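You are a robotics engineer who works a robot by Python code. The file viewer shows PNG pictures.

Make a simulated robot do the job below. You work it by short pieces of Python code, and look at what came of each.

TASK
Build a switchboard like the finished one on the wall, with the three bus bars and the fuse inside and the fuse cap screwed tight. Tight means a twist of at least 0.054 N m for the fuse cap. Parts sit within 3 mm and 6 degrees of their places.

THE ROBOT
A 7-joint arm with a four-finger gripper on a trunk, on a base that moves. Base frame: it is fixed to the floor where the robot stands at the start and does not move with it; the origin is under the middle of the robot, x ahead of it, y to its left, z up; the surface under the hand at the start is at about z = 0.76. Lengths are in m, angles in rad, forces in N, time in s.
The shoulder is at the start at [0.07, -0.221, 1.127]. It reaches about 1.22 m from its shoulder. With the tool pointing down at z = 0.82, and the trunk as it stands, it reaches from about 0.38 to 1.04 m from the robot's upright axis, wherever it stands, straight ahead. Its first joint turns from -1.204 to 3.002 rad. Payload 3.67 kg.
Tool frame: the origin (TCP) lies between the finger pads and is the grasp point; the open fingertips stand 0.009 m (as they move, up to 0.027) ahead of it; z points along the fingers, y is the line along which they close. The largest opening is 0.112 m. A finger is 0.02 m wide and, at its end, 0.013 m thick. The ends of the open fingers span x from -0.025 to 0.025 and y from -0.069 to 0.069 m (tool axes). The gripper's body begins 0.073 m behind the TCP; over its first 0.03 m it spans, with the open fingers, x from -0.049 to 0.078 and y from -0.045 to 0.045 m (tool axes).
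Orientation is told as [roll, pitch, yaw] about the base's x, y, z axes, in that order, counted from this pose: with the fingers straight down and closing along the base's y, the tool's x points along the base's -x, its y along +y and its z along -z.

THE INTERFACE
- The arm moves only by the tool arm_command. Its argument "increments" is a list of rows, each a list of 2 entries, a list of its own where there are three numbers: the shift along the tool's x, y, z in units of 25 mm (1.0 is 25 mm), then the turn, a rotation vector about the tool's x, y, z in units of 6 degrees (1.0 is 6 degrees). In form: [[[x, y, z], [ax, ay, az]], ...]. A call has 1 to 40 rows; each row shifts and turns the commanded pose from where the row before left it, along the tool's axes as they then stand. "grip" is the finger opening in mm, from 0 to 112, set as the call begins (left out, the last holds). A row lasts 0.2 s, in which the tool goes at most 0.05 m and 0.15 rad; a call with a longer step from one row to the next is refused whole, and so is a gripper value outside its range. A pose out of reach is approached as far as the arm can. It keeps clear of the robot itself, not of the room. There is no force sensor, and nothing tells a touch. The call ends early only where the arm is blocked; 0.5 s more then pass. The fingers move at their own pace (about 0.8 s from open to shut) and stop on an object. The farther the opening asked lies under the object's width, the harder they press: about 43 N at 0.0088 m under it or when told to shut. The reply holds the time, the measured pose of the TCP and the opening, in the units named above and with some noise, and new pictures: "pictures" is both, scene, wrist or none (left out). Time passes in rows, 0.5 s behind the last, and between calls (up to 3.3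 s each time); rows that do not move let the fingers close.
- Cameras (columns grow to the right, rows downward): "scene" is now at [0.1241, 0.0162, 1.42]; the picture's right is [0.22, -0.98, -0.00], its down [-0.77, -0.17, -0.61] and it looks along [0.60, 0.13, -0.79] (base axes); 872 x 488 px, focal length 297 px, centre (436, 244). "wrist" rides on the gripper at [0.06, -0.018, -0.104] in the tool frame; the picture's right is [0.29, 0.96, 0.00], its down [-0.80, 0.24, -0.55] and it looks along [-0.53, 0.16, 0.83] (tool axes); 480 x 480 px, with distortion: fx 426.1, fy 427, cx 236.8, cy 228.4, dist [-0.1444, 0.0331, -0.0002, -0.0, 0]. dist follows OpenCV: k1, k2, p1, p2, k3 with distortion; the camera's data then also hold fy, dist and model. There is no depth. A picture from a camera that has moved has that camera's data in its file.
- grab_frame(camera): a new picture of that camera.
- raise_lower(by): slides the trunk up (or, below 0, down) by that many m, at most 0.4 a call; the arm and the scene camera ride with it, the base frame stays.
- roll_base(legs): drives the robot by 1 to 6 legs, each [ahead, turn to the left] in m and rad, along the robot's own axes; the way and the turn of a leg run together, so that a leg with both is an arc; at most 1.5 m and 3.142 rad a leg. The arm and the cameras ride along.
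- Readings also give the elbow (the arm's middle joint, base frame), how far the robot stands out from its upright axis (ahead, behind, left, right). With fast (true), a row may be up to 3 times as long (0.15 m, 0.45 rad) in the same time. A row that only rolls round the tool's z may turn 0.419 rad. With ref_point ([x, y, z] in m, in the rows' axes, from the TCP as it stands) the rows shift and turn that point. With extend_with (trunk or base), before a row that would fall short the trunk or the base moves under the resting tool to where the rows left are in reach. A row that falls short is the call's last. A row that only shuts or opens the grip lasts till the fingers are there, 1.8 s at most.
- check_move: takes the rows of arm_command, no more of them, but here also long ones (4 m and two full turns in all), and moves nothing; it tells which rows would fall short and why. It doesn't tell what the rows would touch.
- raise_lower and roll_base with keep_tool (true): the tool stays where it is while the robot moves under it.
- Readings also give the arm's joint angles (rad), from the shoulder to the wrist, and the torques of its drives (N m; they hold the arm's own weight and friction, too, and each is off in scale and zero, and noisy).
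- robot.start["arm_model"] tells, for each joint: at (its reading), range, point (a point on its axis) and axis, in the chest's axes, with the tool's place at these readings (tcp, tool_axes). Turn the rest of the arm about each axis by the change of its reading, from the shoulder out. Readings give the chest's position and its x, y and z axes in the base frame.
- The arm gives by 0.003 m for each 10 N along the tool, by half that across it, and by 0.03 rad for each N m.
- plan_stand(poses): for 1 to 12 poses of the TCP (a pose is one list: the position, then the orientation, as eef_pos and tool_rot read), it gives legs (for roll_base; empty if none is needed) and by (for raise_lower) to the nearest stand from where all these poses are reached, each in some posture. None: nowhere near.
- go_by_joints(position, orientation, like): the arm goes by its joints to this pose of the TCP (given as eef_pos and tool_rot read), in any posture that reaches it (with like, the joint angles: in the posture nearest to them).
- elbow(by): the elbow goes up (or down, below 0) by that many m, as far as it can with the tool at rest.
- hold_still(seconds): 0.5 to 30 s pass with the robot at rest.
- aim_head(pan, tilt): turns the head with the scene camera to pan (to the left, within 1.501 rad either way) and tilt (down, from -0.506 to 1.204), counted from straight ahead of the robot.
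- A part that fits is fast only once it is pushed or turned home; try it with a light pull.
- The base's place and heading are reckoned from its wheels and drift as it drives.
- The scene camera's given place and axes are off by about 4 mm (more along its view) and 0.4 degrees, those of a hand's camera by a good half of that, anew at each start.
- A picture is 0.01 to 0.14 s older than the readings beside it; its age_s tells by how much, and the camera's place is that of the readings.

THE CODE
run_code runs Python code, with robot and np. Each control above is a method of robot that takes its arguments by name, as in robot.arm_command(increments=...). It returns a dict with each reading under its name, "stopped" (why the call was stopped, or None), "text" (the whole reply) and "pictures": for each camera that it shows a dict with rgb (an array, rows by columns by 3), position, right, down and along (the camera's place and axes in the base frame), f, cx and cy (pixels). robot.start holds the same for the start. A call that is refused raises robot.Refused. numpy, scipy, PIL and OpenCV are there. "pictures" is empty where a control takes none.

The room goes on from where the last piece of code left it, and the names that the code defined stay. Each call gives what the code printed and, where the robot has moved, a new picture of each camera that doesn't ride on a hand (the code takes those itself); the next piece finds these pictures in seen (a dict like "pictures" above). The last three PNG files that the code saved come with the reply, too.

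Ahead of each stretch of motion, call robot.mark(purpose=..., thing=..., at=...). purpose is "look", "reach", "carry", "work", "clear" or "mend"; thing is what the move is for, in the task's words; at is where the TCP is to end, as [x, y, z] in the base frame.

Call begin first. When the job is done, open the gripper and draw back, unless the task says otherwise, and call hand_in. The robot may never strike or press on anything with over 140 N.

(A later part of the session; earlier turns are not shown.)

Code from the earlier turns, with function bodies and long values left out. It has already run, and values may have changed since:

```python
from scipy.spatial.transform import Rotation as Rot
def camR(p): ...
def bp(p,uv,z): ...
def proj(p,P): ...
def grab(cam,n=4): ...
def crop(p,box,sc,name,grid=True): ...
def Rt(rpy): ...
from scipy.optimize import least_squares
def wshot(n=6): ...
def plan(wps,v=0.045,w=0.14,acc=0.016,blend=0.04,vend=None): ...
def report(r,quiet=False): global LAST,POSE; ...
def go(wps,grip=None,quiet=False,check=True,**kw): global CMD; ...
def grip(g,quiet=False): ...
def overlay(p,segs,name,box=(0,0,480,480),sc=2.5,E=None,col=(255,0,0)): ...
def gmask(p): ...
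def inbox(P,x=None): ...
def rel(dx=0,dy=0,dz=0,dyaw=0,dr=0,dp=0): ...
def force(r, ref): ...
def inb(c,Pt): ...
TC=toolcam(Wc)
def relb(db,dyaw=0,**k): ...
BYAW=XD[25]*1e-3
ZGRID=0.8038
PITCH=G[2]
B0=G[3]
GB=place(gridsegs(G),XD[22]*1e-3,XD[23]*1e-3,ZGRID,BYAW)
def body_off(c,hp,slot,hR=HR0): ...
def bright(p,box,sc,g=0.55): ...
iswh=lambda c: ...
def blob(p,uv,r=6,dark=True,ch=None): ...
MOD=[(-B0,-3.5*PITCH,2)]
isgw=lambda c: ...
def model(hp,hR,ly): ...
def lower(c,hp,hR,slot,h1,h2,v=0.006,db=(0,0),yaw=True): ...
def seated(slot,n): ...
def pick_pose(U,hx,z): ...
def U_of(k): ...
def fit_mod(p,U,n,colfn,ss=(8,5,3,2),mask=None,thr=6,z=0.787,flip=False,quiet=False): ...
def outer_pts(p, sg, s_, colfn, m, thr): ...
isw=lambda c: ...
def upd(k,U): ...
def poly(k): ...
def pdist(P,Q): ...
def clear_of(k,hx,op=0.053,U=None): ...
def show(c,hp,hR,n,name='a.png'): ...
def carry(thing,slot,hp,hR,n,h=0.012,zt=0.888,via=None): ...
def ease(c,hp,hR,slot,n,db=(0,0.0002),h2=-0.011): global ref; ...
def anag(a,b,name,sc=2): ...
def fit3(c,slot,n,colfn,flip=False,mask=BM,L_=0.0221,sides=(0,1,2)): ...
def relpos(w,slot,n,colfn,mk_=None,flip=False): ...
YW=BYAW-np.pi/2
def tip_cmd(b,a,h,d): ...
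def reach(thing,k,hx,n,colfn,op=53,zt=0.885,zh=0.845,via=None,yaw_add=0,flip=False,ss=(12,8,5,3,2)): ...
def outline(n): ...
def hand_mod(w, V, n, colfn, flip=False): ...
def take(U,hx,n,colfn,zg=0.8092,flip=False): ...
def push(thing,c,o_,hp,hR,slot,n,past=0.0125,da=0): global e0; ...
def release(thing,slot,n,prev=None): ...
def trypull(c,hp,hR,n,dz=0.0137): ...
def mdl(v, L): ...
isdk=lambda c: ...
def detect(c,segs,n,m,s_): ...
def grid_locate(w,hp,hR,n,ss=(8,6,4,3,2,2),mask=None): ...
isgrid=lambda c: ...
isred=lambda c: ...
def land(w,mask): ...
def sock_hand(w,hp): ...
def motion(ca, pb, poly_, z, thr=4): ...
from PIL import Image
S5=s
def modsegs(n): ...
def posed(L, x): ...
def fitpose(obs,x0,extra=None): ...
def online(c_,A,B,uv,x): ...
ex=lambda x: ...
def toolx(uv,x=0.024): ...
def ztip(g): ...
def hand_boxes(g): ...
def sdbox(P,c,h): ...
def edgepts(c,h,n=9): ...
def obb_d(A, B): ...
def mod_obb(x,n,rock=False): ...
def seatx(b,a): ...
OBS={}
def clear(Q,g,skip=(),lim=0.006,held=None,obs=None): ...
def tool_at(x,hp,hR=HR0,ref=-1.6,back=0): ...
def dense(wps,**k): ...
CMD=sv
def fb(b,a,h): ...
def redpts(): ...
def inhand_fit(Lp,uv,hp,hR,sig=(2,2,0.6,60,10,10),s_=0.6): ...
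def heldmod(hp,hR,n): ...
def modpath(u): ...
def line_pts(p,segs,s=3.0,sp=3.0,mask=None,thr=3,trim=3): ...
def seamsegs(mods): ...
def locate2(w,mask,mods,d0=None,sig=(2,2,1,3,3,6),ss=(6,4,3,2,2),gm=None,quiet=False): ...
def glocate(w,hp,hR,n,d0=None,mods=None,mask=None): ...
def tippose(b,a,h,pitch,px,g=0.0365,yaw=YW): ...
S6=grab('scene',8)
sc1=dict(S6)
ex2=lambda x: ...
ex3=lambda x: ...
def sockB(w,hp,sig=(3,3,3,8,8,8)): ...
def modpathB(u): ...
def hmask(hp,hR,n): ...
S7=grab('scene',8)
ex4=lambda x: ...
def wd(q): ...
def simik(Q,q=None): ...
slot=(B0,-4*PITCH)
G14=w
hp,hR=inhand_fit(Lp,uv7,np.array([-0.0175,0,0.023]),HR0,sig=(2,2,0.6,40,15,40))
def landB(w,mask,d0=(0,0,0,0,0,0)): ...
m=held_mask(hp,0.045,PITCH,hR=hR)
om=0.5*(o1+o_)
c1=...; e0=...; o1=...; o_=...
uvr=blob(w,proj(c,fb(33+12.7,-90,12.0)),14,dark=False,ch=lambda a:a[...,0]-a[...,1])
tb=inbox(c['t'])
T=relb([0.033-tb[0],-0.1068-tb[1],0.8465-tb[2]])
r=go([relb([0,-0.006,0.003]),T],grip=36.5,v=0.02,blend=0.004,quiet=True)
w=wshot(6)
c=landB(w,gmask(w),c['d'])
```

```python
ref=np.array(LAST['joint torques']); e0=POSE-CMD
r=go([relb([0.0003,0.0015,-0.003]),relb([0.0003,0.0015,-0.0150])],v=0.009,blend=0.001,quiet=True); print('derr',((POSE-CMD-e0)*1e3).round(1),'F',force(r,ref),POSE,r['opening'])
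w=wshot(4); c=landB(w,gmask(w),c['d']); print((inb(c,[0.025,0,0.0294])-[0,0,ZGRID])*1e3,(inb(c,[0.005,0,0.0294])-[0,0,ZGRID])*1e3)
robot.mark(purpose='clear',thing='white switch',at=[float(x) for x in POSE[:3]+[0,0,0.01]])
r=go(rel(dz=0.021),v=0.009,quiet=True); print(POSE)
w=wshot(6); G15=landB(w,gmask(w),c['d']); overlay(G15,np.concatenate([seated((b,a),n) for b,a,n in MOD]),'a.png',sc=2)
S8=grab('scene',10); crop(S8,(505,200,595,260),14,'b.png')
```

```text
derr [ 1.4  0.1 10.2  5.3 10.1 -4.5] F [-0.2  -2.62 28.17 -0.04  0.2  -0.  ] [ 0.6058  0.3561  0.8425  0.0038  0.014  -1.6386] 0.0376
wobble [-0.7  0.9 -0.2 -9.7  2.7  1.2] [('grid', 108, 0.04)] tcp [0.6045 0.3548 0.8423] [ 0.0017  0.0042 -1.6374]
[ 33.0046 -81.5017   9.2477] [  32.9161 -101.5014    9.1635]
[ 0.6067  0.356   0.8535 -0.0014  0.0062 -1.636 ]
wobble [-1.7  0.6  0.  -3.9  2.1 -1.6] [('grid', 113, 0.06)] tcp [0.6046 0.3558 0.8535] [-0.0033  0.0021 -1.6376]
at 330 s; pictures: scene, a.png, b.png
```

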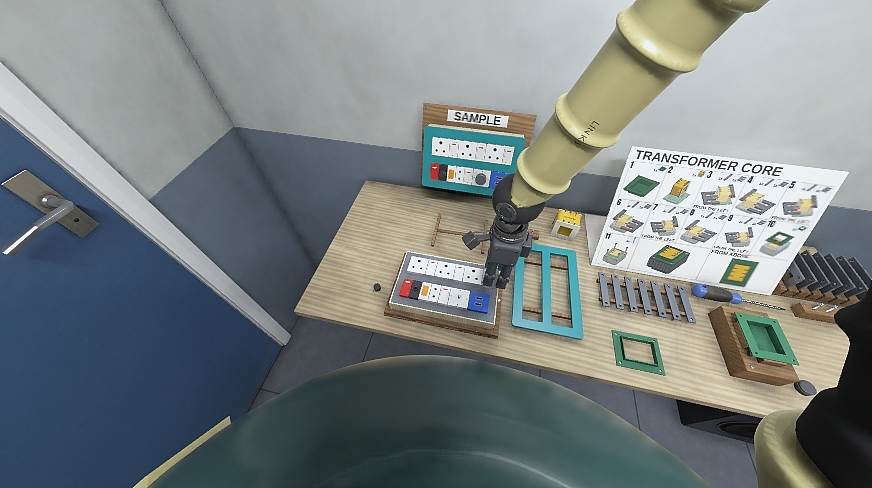

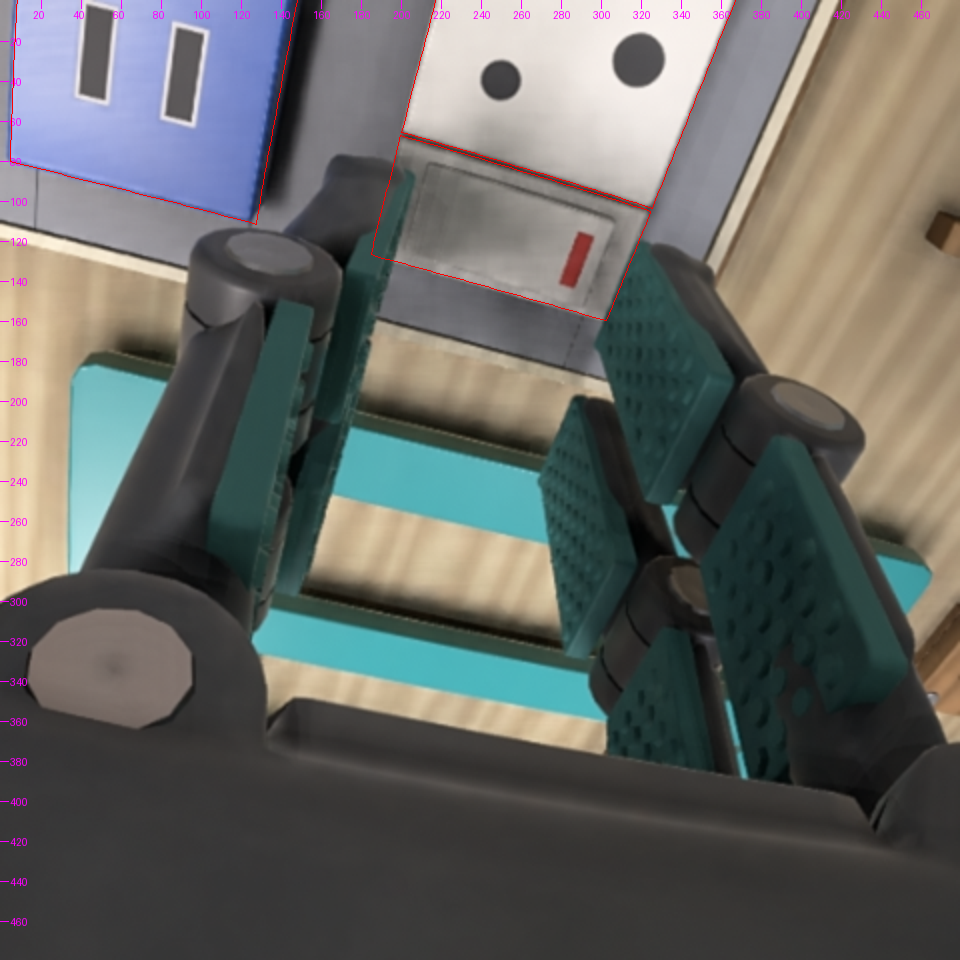

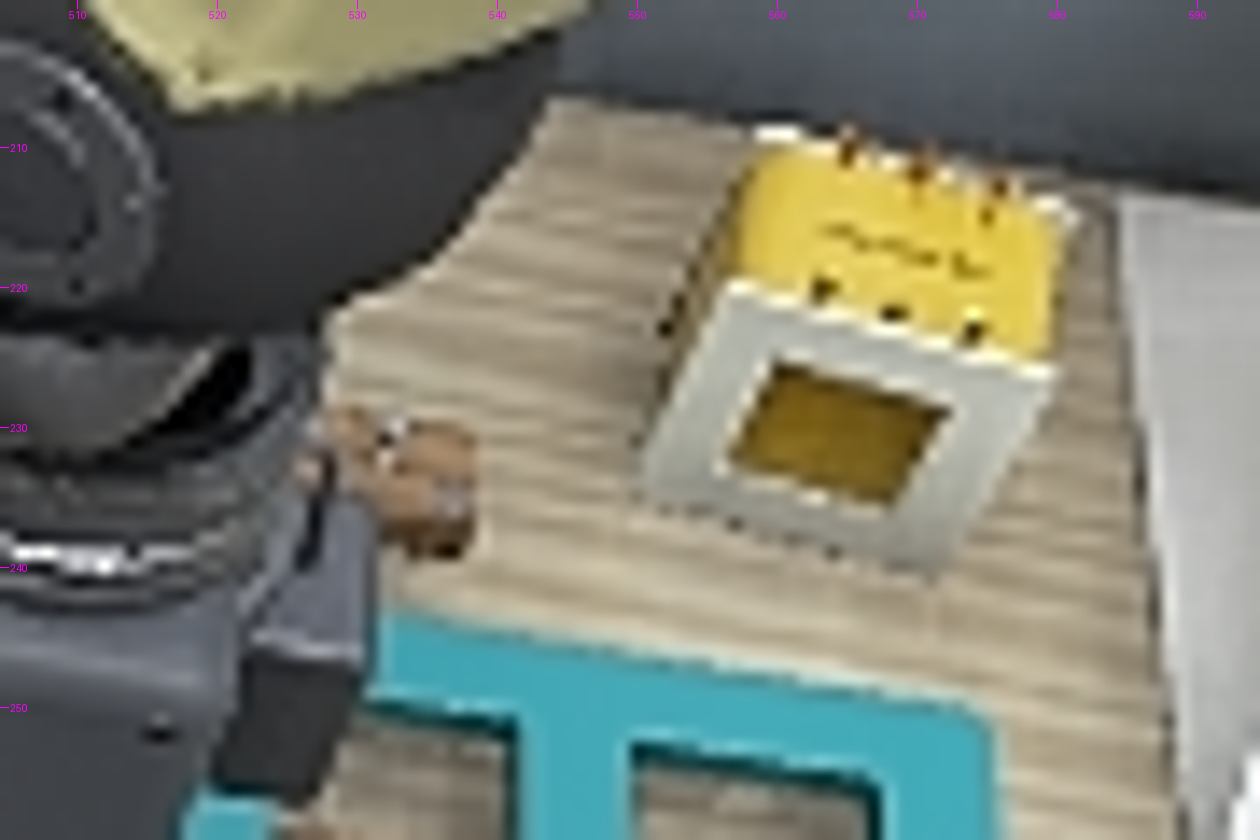

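```python
P=np.array([0.81,0.255,0.78]); Ls=[]
for k,v in list(globals().items()):
    if isinstance(v,dict) and 'rgb' in v and 'position' in v and k not in('v','TC','TCw'):
        try:
            cc=(P-v['position'])@camR(v)
            if cc[2]>0.03 and np.hypot(cc[0],cc[1])/cc[2]<1.6:
                uv=proj(v,P); H_,W_=v['rgb'].shape[:2]
                if 0<uv[0]<W_ and 0<uv[1]<H_ and ('dist' not in v or v['dist'] is None or np.hypot(cc[0],cc[1])/cc[2]<0.95): Ls.append((k,uv.round(0),round(cc[2],2),W_))
        except Exception as e: pass
for x in Ls: print(x)
av=np.mean([p_['rgb'].astype(float) for p_ in (S5,S6,S7)],0); crop(dict(rgb=av.astype(np.uint8)),(518,220,546,246),40,'a.png')
```

```text
('s', array([529., 229.]), np.float64(0.84), 872)
('p', array([374., 460.]), np.float64(0.37), 480)
('S0', array([410., 188.]), np.float64(0.95), 872)
('W0', array([195., 298.]), np.float64(0.55), 480)
('S1', array([528., 228.]), np.float64(0.84), 872)
('S', array([528., 229.]), np.float64(0.84), 872)
('W0f', array([198., 300.]), np.float64(0.55), 480)
('W4', array([372., 435.]), np.float64(0.36), 480)
('S5', array([529., 229.]), np.float64(0.84), 872)
('S9', array([529., 228.]), np.float64(0.84), 872)
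('Wc', array([473., 431.]), np.float64(0.31), 480)
('cc', array([473., 432.]), np.float64(0.31), 480)
('S_', array([528., 229.]), np.float64(0.84), 872)
('S2', array([524., 228.]), np.float64(0.85), 872)
('Y3', array([480., 455.]), np.float64(0.33), 480)
('cc_', array([467., 473.]), np.float64(0.34), 480)
('Z9', array([397., 460.]), np.float64(0.34), 480)
('A3', array([424., 453.]), np.float64(0.31), 480)
('A4', array([423., 455.]), np.float64(0.31), 480)
('A5', array([424., 452.]), np.float64(0.31), 480)
('A8', array([460., 424.]), np.float64(0.28), 480)
('A9', array([459., 425.]), np.float64(0.28), 480)
('A10', array([458., 423.]), np.float64(0.28), 480)
('B3', array([467., 473.]), np.float64(0.34), 480)
('B4', array([466., 477.]), np.float64(0.34), 480)
('B5', array([469., 479.]), np.float64(0.33), 480)
('Sg', array([529., 229.]), np.float64(0.84), 872)
('cR', array([460., 427.]), np.float64(0.28), 480)
('E3', array([480., 406.]), np.float64(0.27), 480)
('E4', array([477., 405.]), np.float64(0.27), 480)
('E5', array([476., 401.]), np.float64(0.27), 480)
('CA', array([374., 460.]), np.float64(0.37), 480)
('sc0', array([530., 227.]), np.float64(0.84), 872)
('S6', array([529., 229.]), np.float64(0.84), 872)
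('sc1', array([530., 227.]), np.float64(0.84), 872)
('S7', array([528., 229.]), np.float64(0.84), 872)
('sc2', array([530., 227.]), np.float64(0.84), 872)
('G14', array([471., 357.]), np.float64(0.29), 480)
('S8', array([529., 228.]), np.float64(0.84), 872)
at 330 s; pictures: a.png
```

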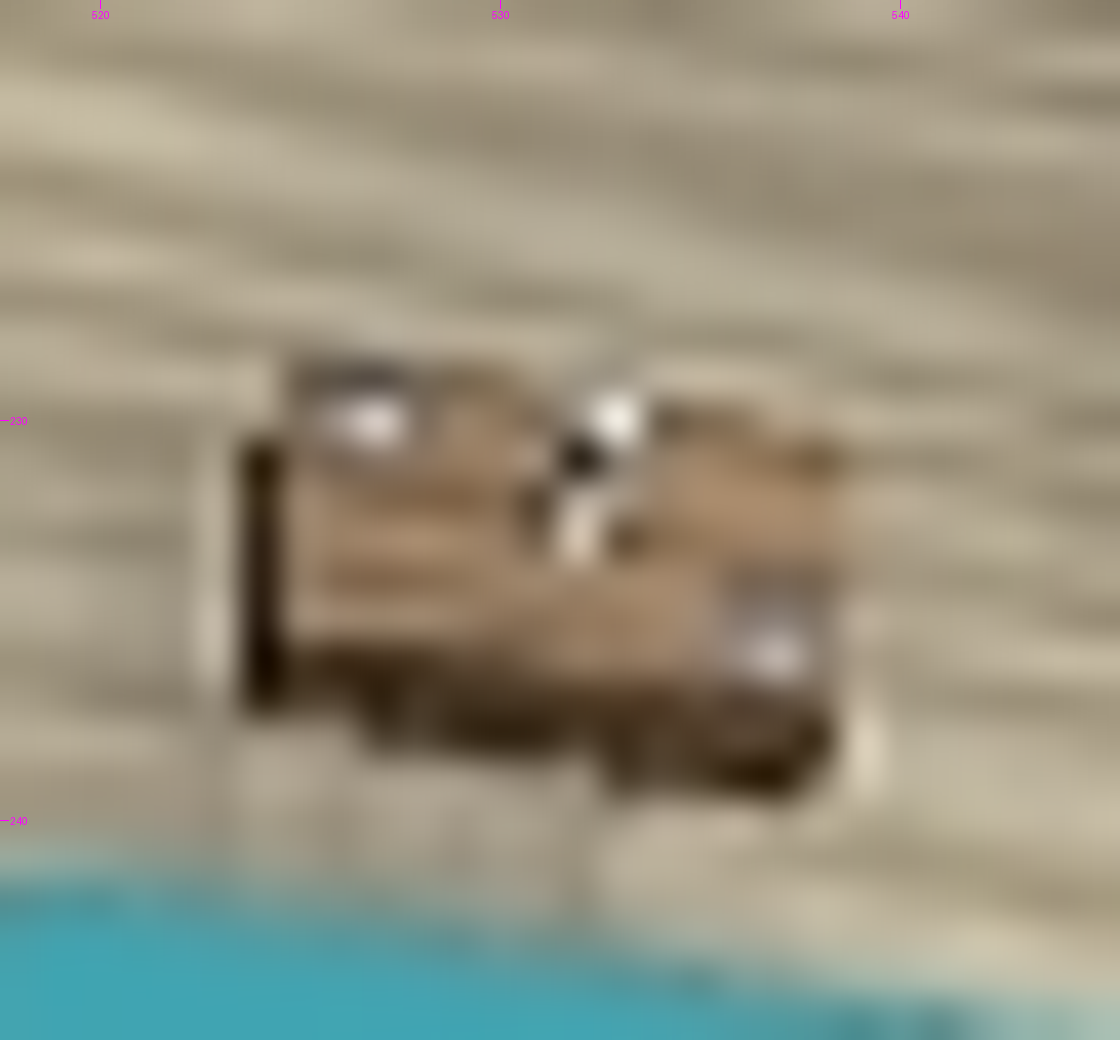

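```python
for z in(0.768,0.770,0.772): print('base',bp(sc1,(531.8,232.9),z))
for z in(0.778,0.780,0.784): print('top',bp(sc1,(532.8,229.9),z))
print('block',bp(sc1,(524.6,235.6),0.77),bp(sc1,(538.3,237.3),0.77),bp(sc1,(538.6,230.6),0.77),bp(sc1,(524.8,228.6),0.77),bp(sc1,(537.5,239.3),0.76))
print('screw L (wrist)',bp(G14,(468,341),0.771),'scene',bp(sc1,(526.7,230),0.771))
print('bobbin',bp(sc1,(550,235),0.76),bp(sc1,(571,241),0.76),bp(sc1,(556.5,220),0.815),bp(sc1,(558.5,208.5),0.815))
crop(G14,(420,300,480,400),10,'a.png')
S9=S8; sb=np.array([[0.82,0.31,0.86],[0.82,0.567,0.86]]); crop(S5,(490,110,560,215),10,'b.png'); print(proj(sc1,sb),proj(sc1,[[0.886,0.31,1.02],[0.93,0.29,0.85],[0.93,0.29,1.03]]))
```

```text
base [0.8007 0.2479 0.768 ]
base [0.7989 0.2484 0.77  ]
base [0.7971 0.249  0.772 ]
top [0.8035 0.2475 0.778 ]
top [0.8017 0.248  0.78  ]
top [0.7981 0.2492 0.784 ]
block [0.7857 0.2689 0.77  ] [0.7854 0.231  0.77  ] [0.8106 0.2289 0.77  ] [0.8121 0.2677 0.77  ] [0.7862 0.2306 0.76  ]
screw L (wrist) [0.8074 0.2622 0.771 ] scene [0.8067 0.2627 0.771 ]
bobbin [0.8078 0.1944 0.76  ] [0.7946 0.1374 0.76  ] [0.8163 0.1924 0.815 ] [0.862 0.183 0.815]
[[516.4419 202.5488]
 [421.6016 192.3213]] [[530.4192 134.5696]
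 [522.4713 179.3073]
 [539.1966 121.4143]]
at 330 s; pictures: a.png, b.png
```

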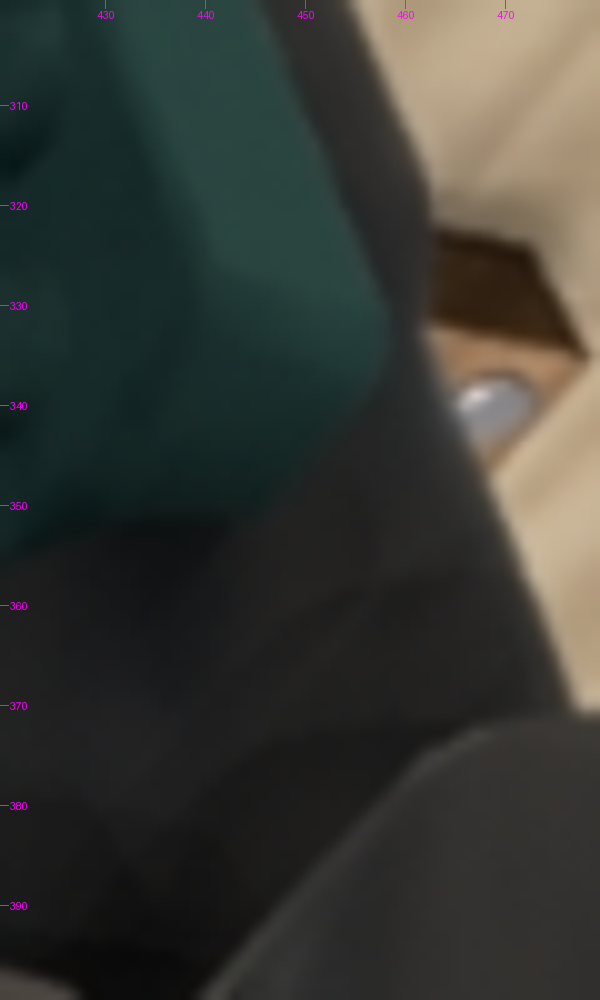

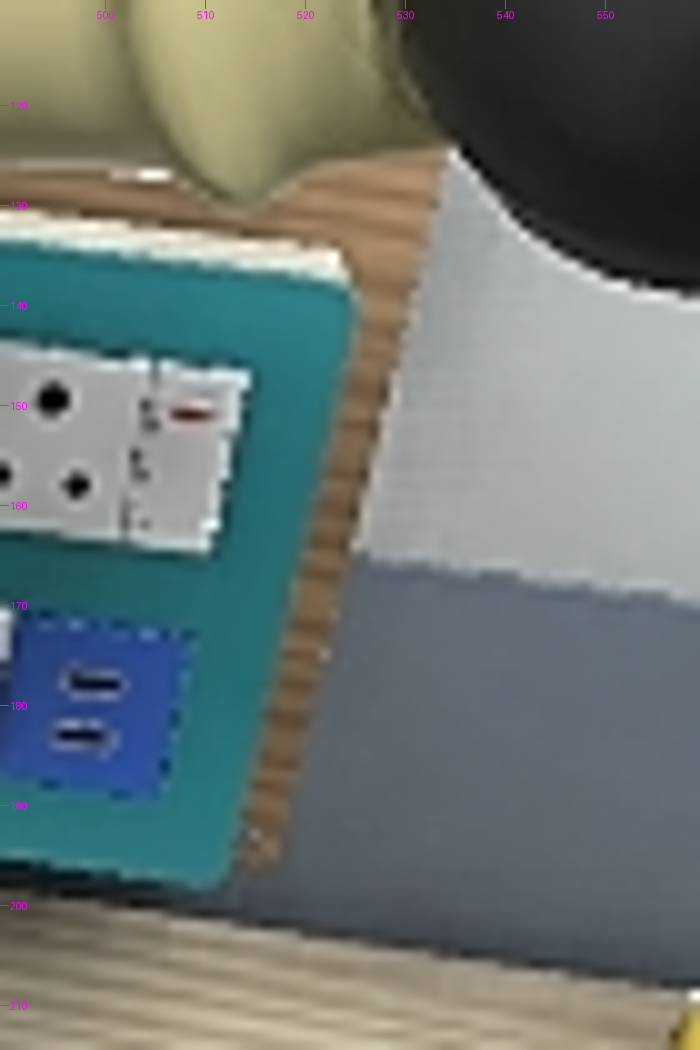

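```python
OBS['sample']=[(Rot.from_euler('z',BYAW).as_matrix()@Rot.from_euler('y',0.36).as_matrix(),np.array([0.895,0.435,0.935]),np.array([0.04,0.145,0.10]))]
OBS['bobbin']=[(Rot.from_euler('z',-0.2).as_matrix(),np.array([0.832,0.158,0.795]),np.array([0.034,0.033,0.035]))]
FU=np.array([0.799,0.2485,0.783]); fx=0.0200
def fuse_pose(P,dz): return np.r_[np.array(P)-Rt([0,0,YW])@[fx,0,0]+[0,0,dz],0,0,YW]
TH=fuse_pose(FU,0.029+0.018); TG=fuse_pose(FU,0.029-0.008); print(TH,clear(TG,0.024,lim=0.05))
wps=[rel(dz=0.012,dx=0.01,dy=-0.008),np.r_[TH[:2]-[0.012,-0.006],0.866,TH[3:]],TH-[0.001,0.0005,0.002,0,0,0]]
Q=dense(wps,blend=0.03); print(clear(Q[2:],0.036,lim=0.03)); print(simik(plan(wps,blend=0.03))[-1].round(2))
robot.mark(purpose='reach',thing='fuse',at=[float(x) for x in TG[:3]])
r=go(wps,blend=0.03,grip=24,quiet=True); print('err',((POSE-CMD)*1e3).round(1),r['joint angles'],r['opening'],r['elbow'])
w=wshot(8); H1=w; overlay(w,np.array([[FU,FU-[0,0,0.013]]]),'a.png',sc=2); u=proj(w,FU).round().astype(int); crop(w,(u[0]-60,max(0,u[1]-70),u[0]+60,u[1]+50),9,'b.png')
```

```text
[ 0.7978  0.2285  0.83    0.      0.     -1.633 ] {'table': (np.float64(14.9), ('f', 1, 1), 0), 'cover': (np.float64(9.9), ('f', -1, -1), 0), 'bobbin': (np.float64(5.8), ('p', 1, -1), 0), 'sample': (np.float64(24.5), 'wr', 0)}
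{'usb': (np.float64(18.5), ('f', -1, 1), 0), 'box': (np.float64(20.7), ('f', -1, -1), 0), 's2': (np.float64(8.6), ('f', -1, 1), 0), 'sB': (np.float64(12.5), ('f', 1, 1), 0), 'sample': (np.float64(26.2), ('k', 1, 1), 18), 'bobbin': (np.float64(6.4), ('f', 1, -1), 30), 'cover': (np.float64(21.3), ('f', -1, -1), 30)}
[ 2.28  0.24  0.35  1.89  2.35  0.6  -0.81  0.    0.    0.56  0.06  1.43]
err [ 1.2  0.5  0.9  2.   5.5 -1.4] [2.281, 0.241, 0.354, 1.888, 2.339, 0.602, -0.803] 0.0229 [0.5569, 0.0574, 1.4378]
at 332 s; pictures: scene, a.png, b.png
```

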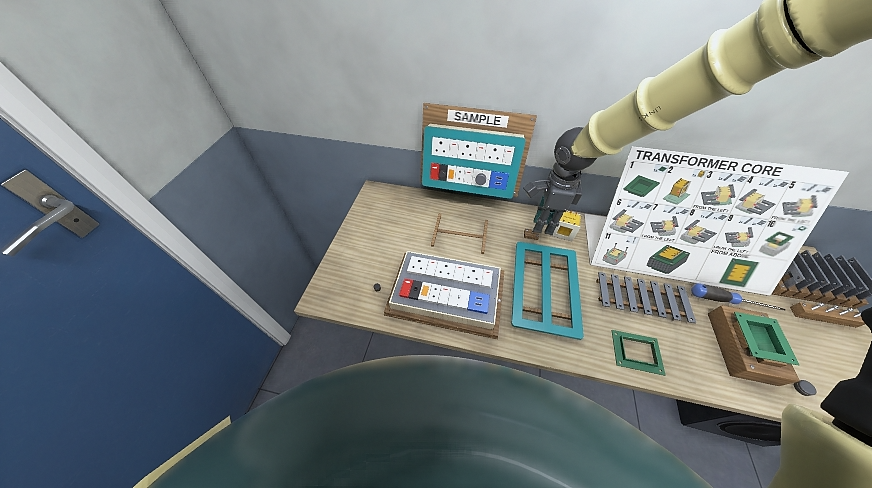

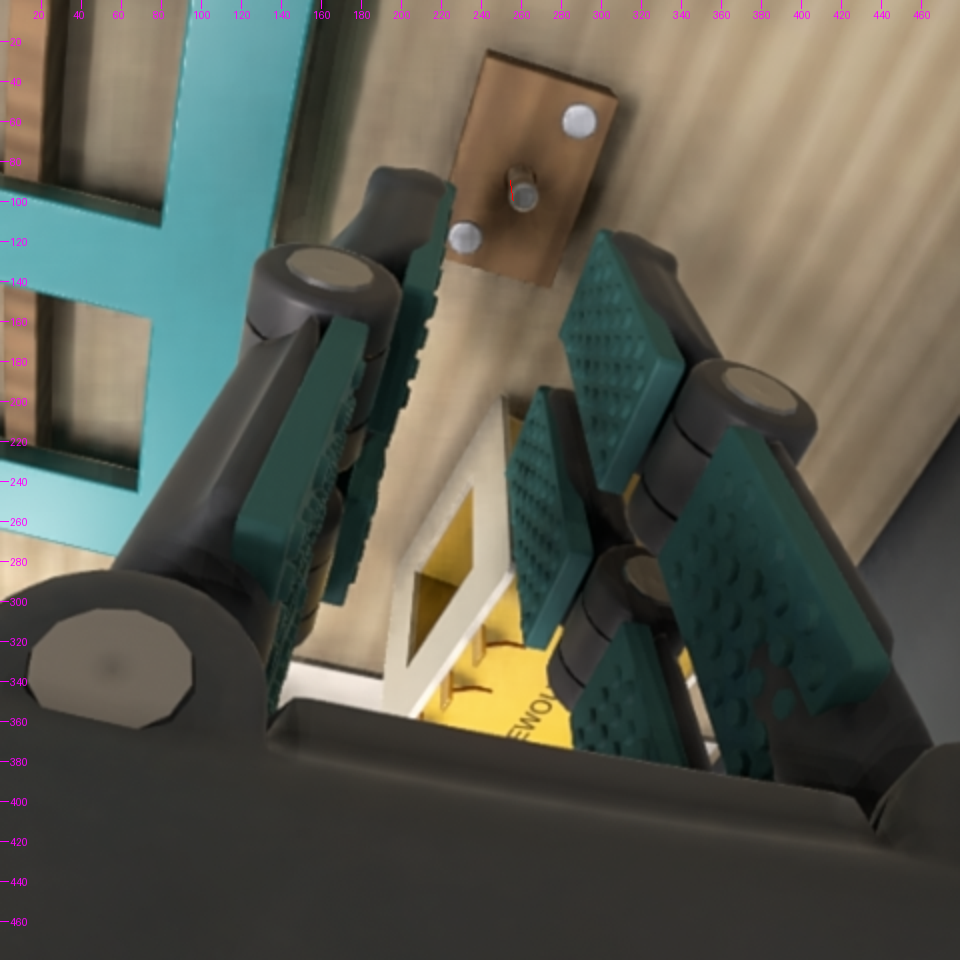

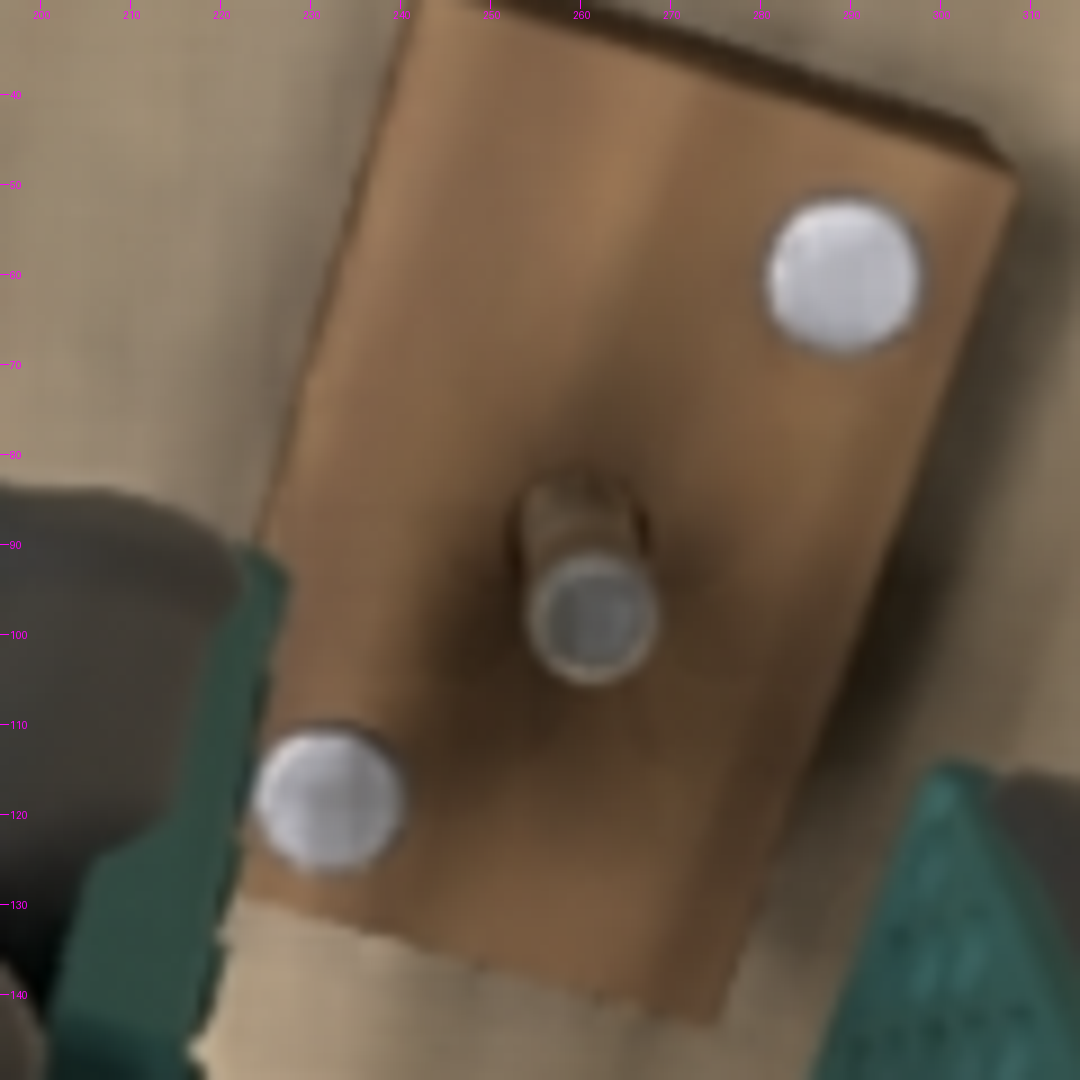

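```python
g14=glocate(G14,hp,hR,1,d0=(0.8,3.5,-0.3,-13,1,-2.6))
def tri2(obs):
    o=least_squares(lambda P:np.concatenate([(proj(c_,P)-uv)/s_ for c_,uv,s_ in obs]),[0.8,0.25,0.77]); return o.x,o.fun.round(1)
print('screw',tri2([(H1,np.array([289.2,60]),1),(g14,np.array([468.5,340]),1.5)]),tri2([(H1,np.array([289.2,60]),1),(G14,np.array([468.5,340]),1.5)]))
print('corner top',tri2([(H1,np.array([308.7,49]),1),(g14,np.array([478.5,335]),1.5)]),'bottom',tri2([(H1,np.array([304,43]),1),(g14,np.array([472.5,324]),1.5)]))
for z in(0.768,0.770,0.772):
    b_=bp(H1,(259.6,89.3),z); print(z,b_,[ (h_,proj(H1,b_+[0,0,h_*1e-3]).round(1)) for h_ in(8,10,12,14)],np.linalg.norm(bp(H1,(251.5,89),z)-bp(H1,(267.7,89.5),z)))
for z in(0.778,0.780,0.784): print(z,bp(H1,(261.3,98),z),np.linalg.norm(bp(H1,(254,98),z)-bp(H1,(268.7,98),z)))
print(H1['t'])
Image.fromarray(bright(H1,(240,72,280,112),25,g=0.7)).save('a.png')
```

```text
wobble [  1.    3.4  -0.4 -12.5   1.8  -2.4] 139 147 tcp box [ 31.7 -70.8 865.4] [ 0.0005 -0.0254 -1.6363]
screw (array([0.8084, 0.2627, 0.7715]), array([-0.3,  0.2,  0.9, -0.5])) (array([0.8088, 0.2625, 0.7698]), array([-0.1,  0.1,  0.4, -0.2]))
corner top (array([0.8145, 0.2682, 0.7704]), array([-0.3,  0.2,  1. , -0.5])) bottom (array([0.8141, 0.2685, 0.7598]), array([-0.3,  0.2,  1. , -0.5]))
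0.768 [0.801  0.2487 0.768 ] [(8, array([260.6,  95. ])), (10, array([260.9,  96.6])), (12, array([261.1,  98.1])), (14, array([261.4,  99.7]))] 0.006330388142485048
0.77 [0.8008 0.2492 0.77  ] [(8, array([260.6,  95.1])), (10, array([260.9,  96.6])), (12, array([261.1,  98.2])), (14, array([261.4,  99.8]))] 0.006254268723388698
0.772 [0.8006 0.2497 0.772 ] [(8, array([260.6,  95.2])), (10, array([260.9,  96.7])), (12, array([261.2,  98.3])), (14, array([261.4, 100. ]))] 0.006178149304292458
0.778 [0.8013 0.2482 0.778 ] 0.005446798996388981
0.78 [0.8011 0.2487 0.78  ] 0.005377114670962447
0.784 [0.8006 0.2498 0.784 ] 0.005237746020109481
[0.798  0.2285 0.8289]
at 332 s; pictures: a.png
```

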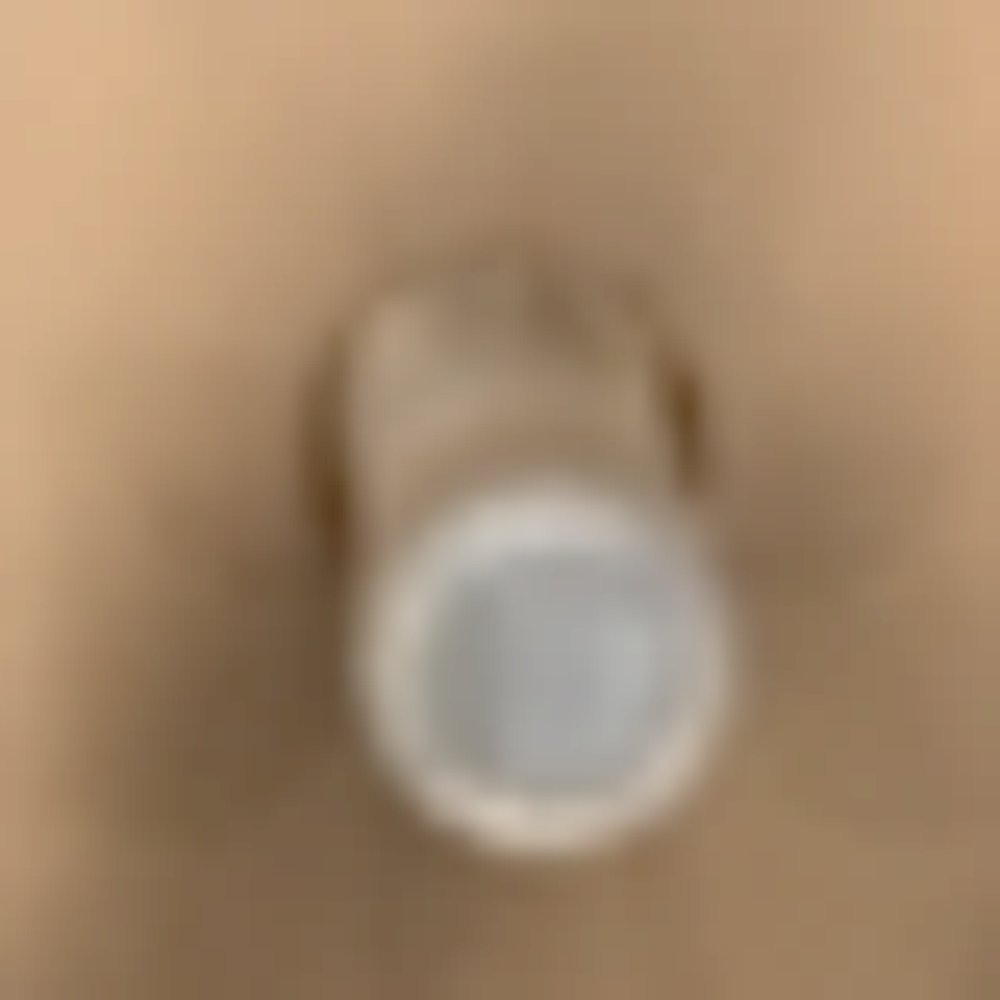

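```python
FU=np.array([0.8008,0.2492,0.782]); hp_now=H1['R'].T@(FU-H1['t']); print(hp_now*1e3)
hf=np.array([0.0203,0,0.0285-0.0072]); dl=hp_now-hf; Rm=H1['R']
Tm=CMD.copy(); Tm[:3]+=Rm@(dl*[1,1,0.35]); T=CMD.copy(); T[:3]+=Rm@dl
r=go([Tm,T],v=0.012,blend=0.004,grip=14,quiet=True); print(POSE,r['opening'])
w=wshot(6); H2=w; uv=proj(TC,hf); print(uv); overlay(dict(TC,rgb=w['rgb']),np.array([[hf,hf+[0,0,0.012]]]),'a.png',box=(200,50,340,190),sc=7)
```

```text
[20.5372  1.3899 47.0233]
[ 0.7999  0.2299  0.8042  0.0024  0.004  -1.6344] 0.0145
[260.5075 122.0167]
at 333 s; pictures: scene, a.png
```

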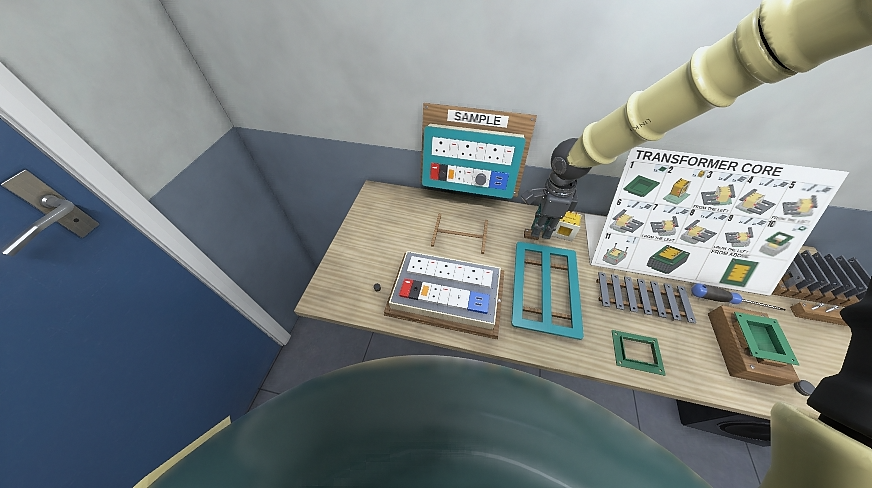

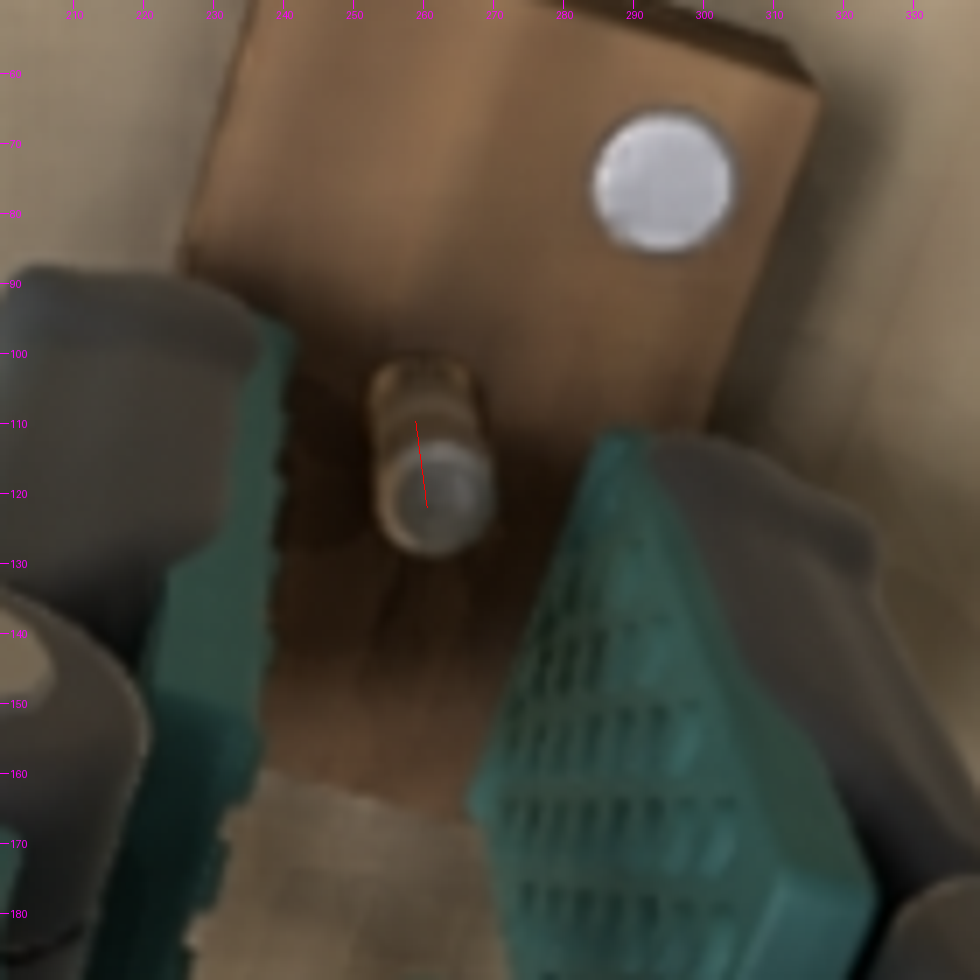

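```python
r=grip(0,quiet=True); print(r['opening'],POSE); w=wshot(6); H3=w
Image.fromarray(np.concatenate([bright(H2,(220,70,300,160),8,g=0.7),bright(H3,(220,70,300,160),8,g=0.7)],1)).save('a.png')
print('top',tri2([(H1,np.array([261.3,98]),1),(H2,np.array([261.6,120.5]),1)]),'screw',tri2([(H1,np.array([289.2,60]),1),(H2,np.array([294.2,75.5]),1)]))
```

```text
0.0053 [ 0.8     0.2296  0.8043  0.0025  0.0045 -1.6341]
top (array([0.8037, 0.2444, 0.7636]), array([ 1.5,  0.2, -1.3, -0.1])) screw (array([0.8129, 0.2593, 0.7491]), array([ 1.9, -0.2, -1.7,  0.1]))
at 334 s; pictures: scene, a.png
```

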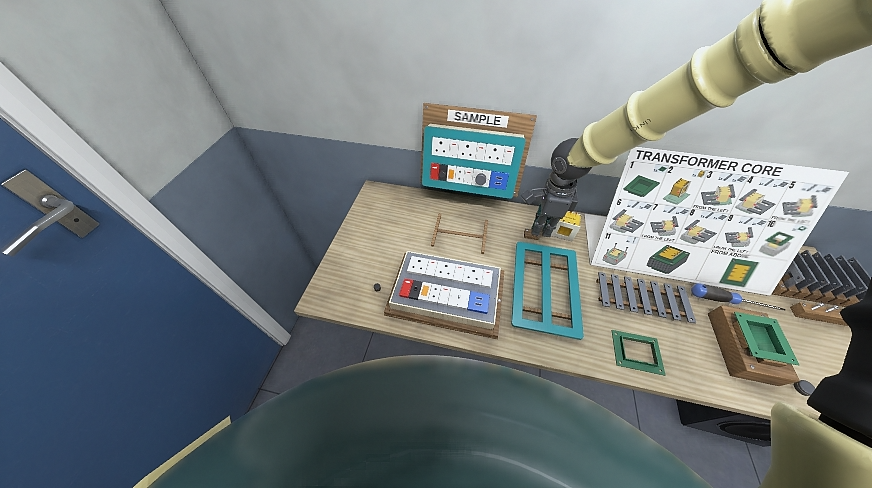

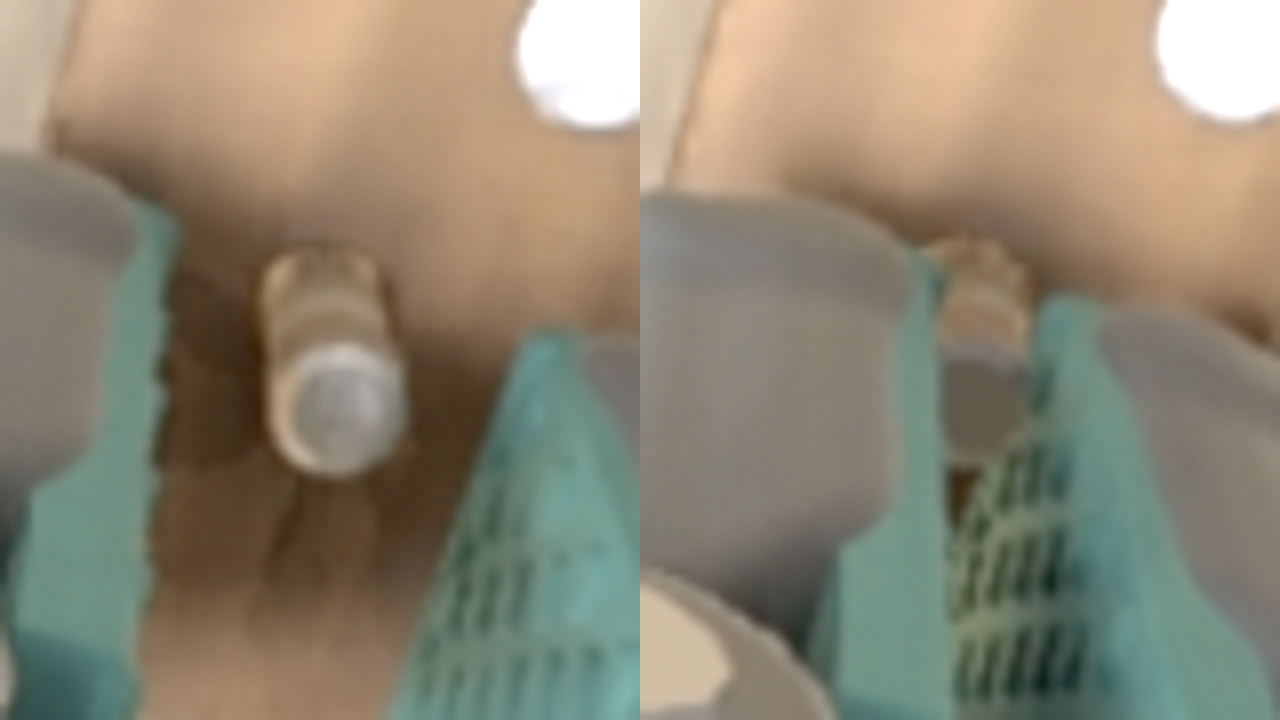

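```python
hf=np.array([0.0208,0.0002,0.0222]); LF=0.020
HC=fb(-33,67.5,12.4)
def fuse_at(P): return np.r_[np.array(P)-Rt([0,0,YW])@(hf+[0,0,LF]),0,0,YW]
H=fuse_at(HC+[0,0,0.012]); print(H)
robot.mark(purpose='carry',thing='fuse',at=[float(x) for x in fuse_at(HC-[0,0,0.012])[:3]])
r=go(rel(dz=0.012),v=0.008,quiet=True); w=wshot(5); H4=w
wps=[rel(dz=0.055,dx=-0.012),np.r_[H[:2],0.882,H[3:]],H-[0.0008,0.0003,0.0015,0,0,0]]
Q=dense(wps,blend=[0.04,0.015]); print(clear(Q[2:],0.005,lim=0.015,held=[(np.eye(3),hf+[0,0,0.01],np.array([0.0027,0.0027,0.01]))]))
r=go(wps,blend=[0.04,0.015],vend=(0.006,0.01),quiet=True); print('err',((POSE-CMD)*1e3).round(1),r['joint angles'],r['opening'])
w=wshot(8); H5=w; Image.fromarray(np.concatenate([bright(H4,(220,70,300,160),8,g=0.7),bright(H5,(220,70,300,160),8,g=0.7)],1)).save('b.png'); overlay(w,np.concatenate([seated((b,a),n) for b,a,n in MOD]),'a.png',sc=2)
```

```text
[ 0.5481  0.512   0.8704  0.      0.     -1.633 ]
{'bobbin': (np.float64(5.2), ('k', 1, -1), 1), 'collar': (np.float64(10.5), ('held', 0), 42), 'holder': (np.float64(13.7), ('held', 0), 42)}
err [ 1.7  3.   1.5  2.7  6.4 -1.8] [2.501, -0.18, 0.756, 2.236, 2.33, 0.433, -0.087] 0.0053
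at 338 s; pictures: scene, b.png, a.png
```

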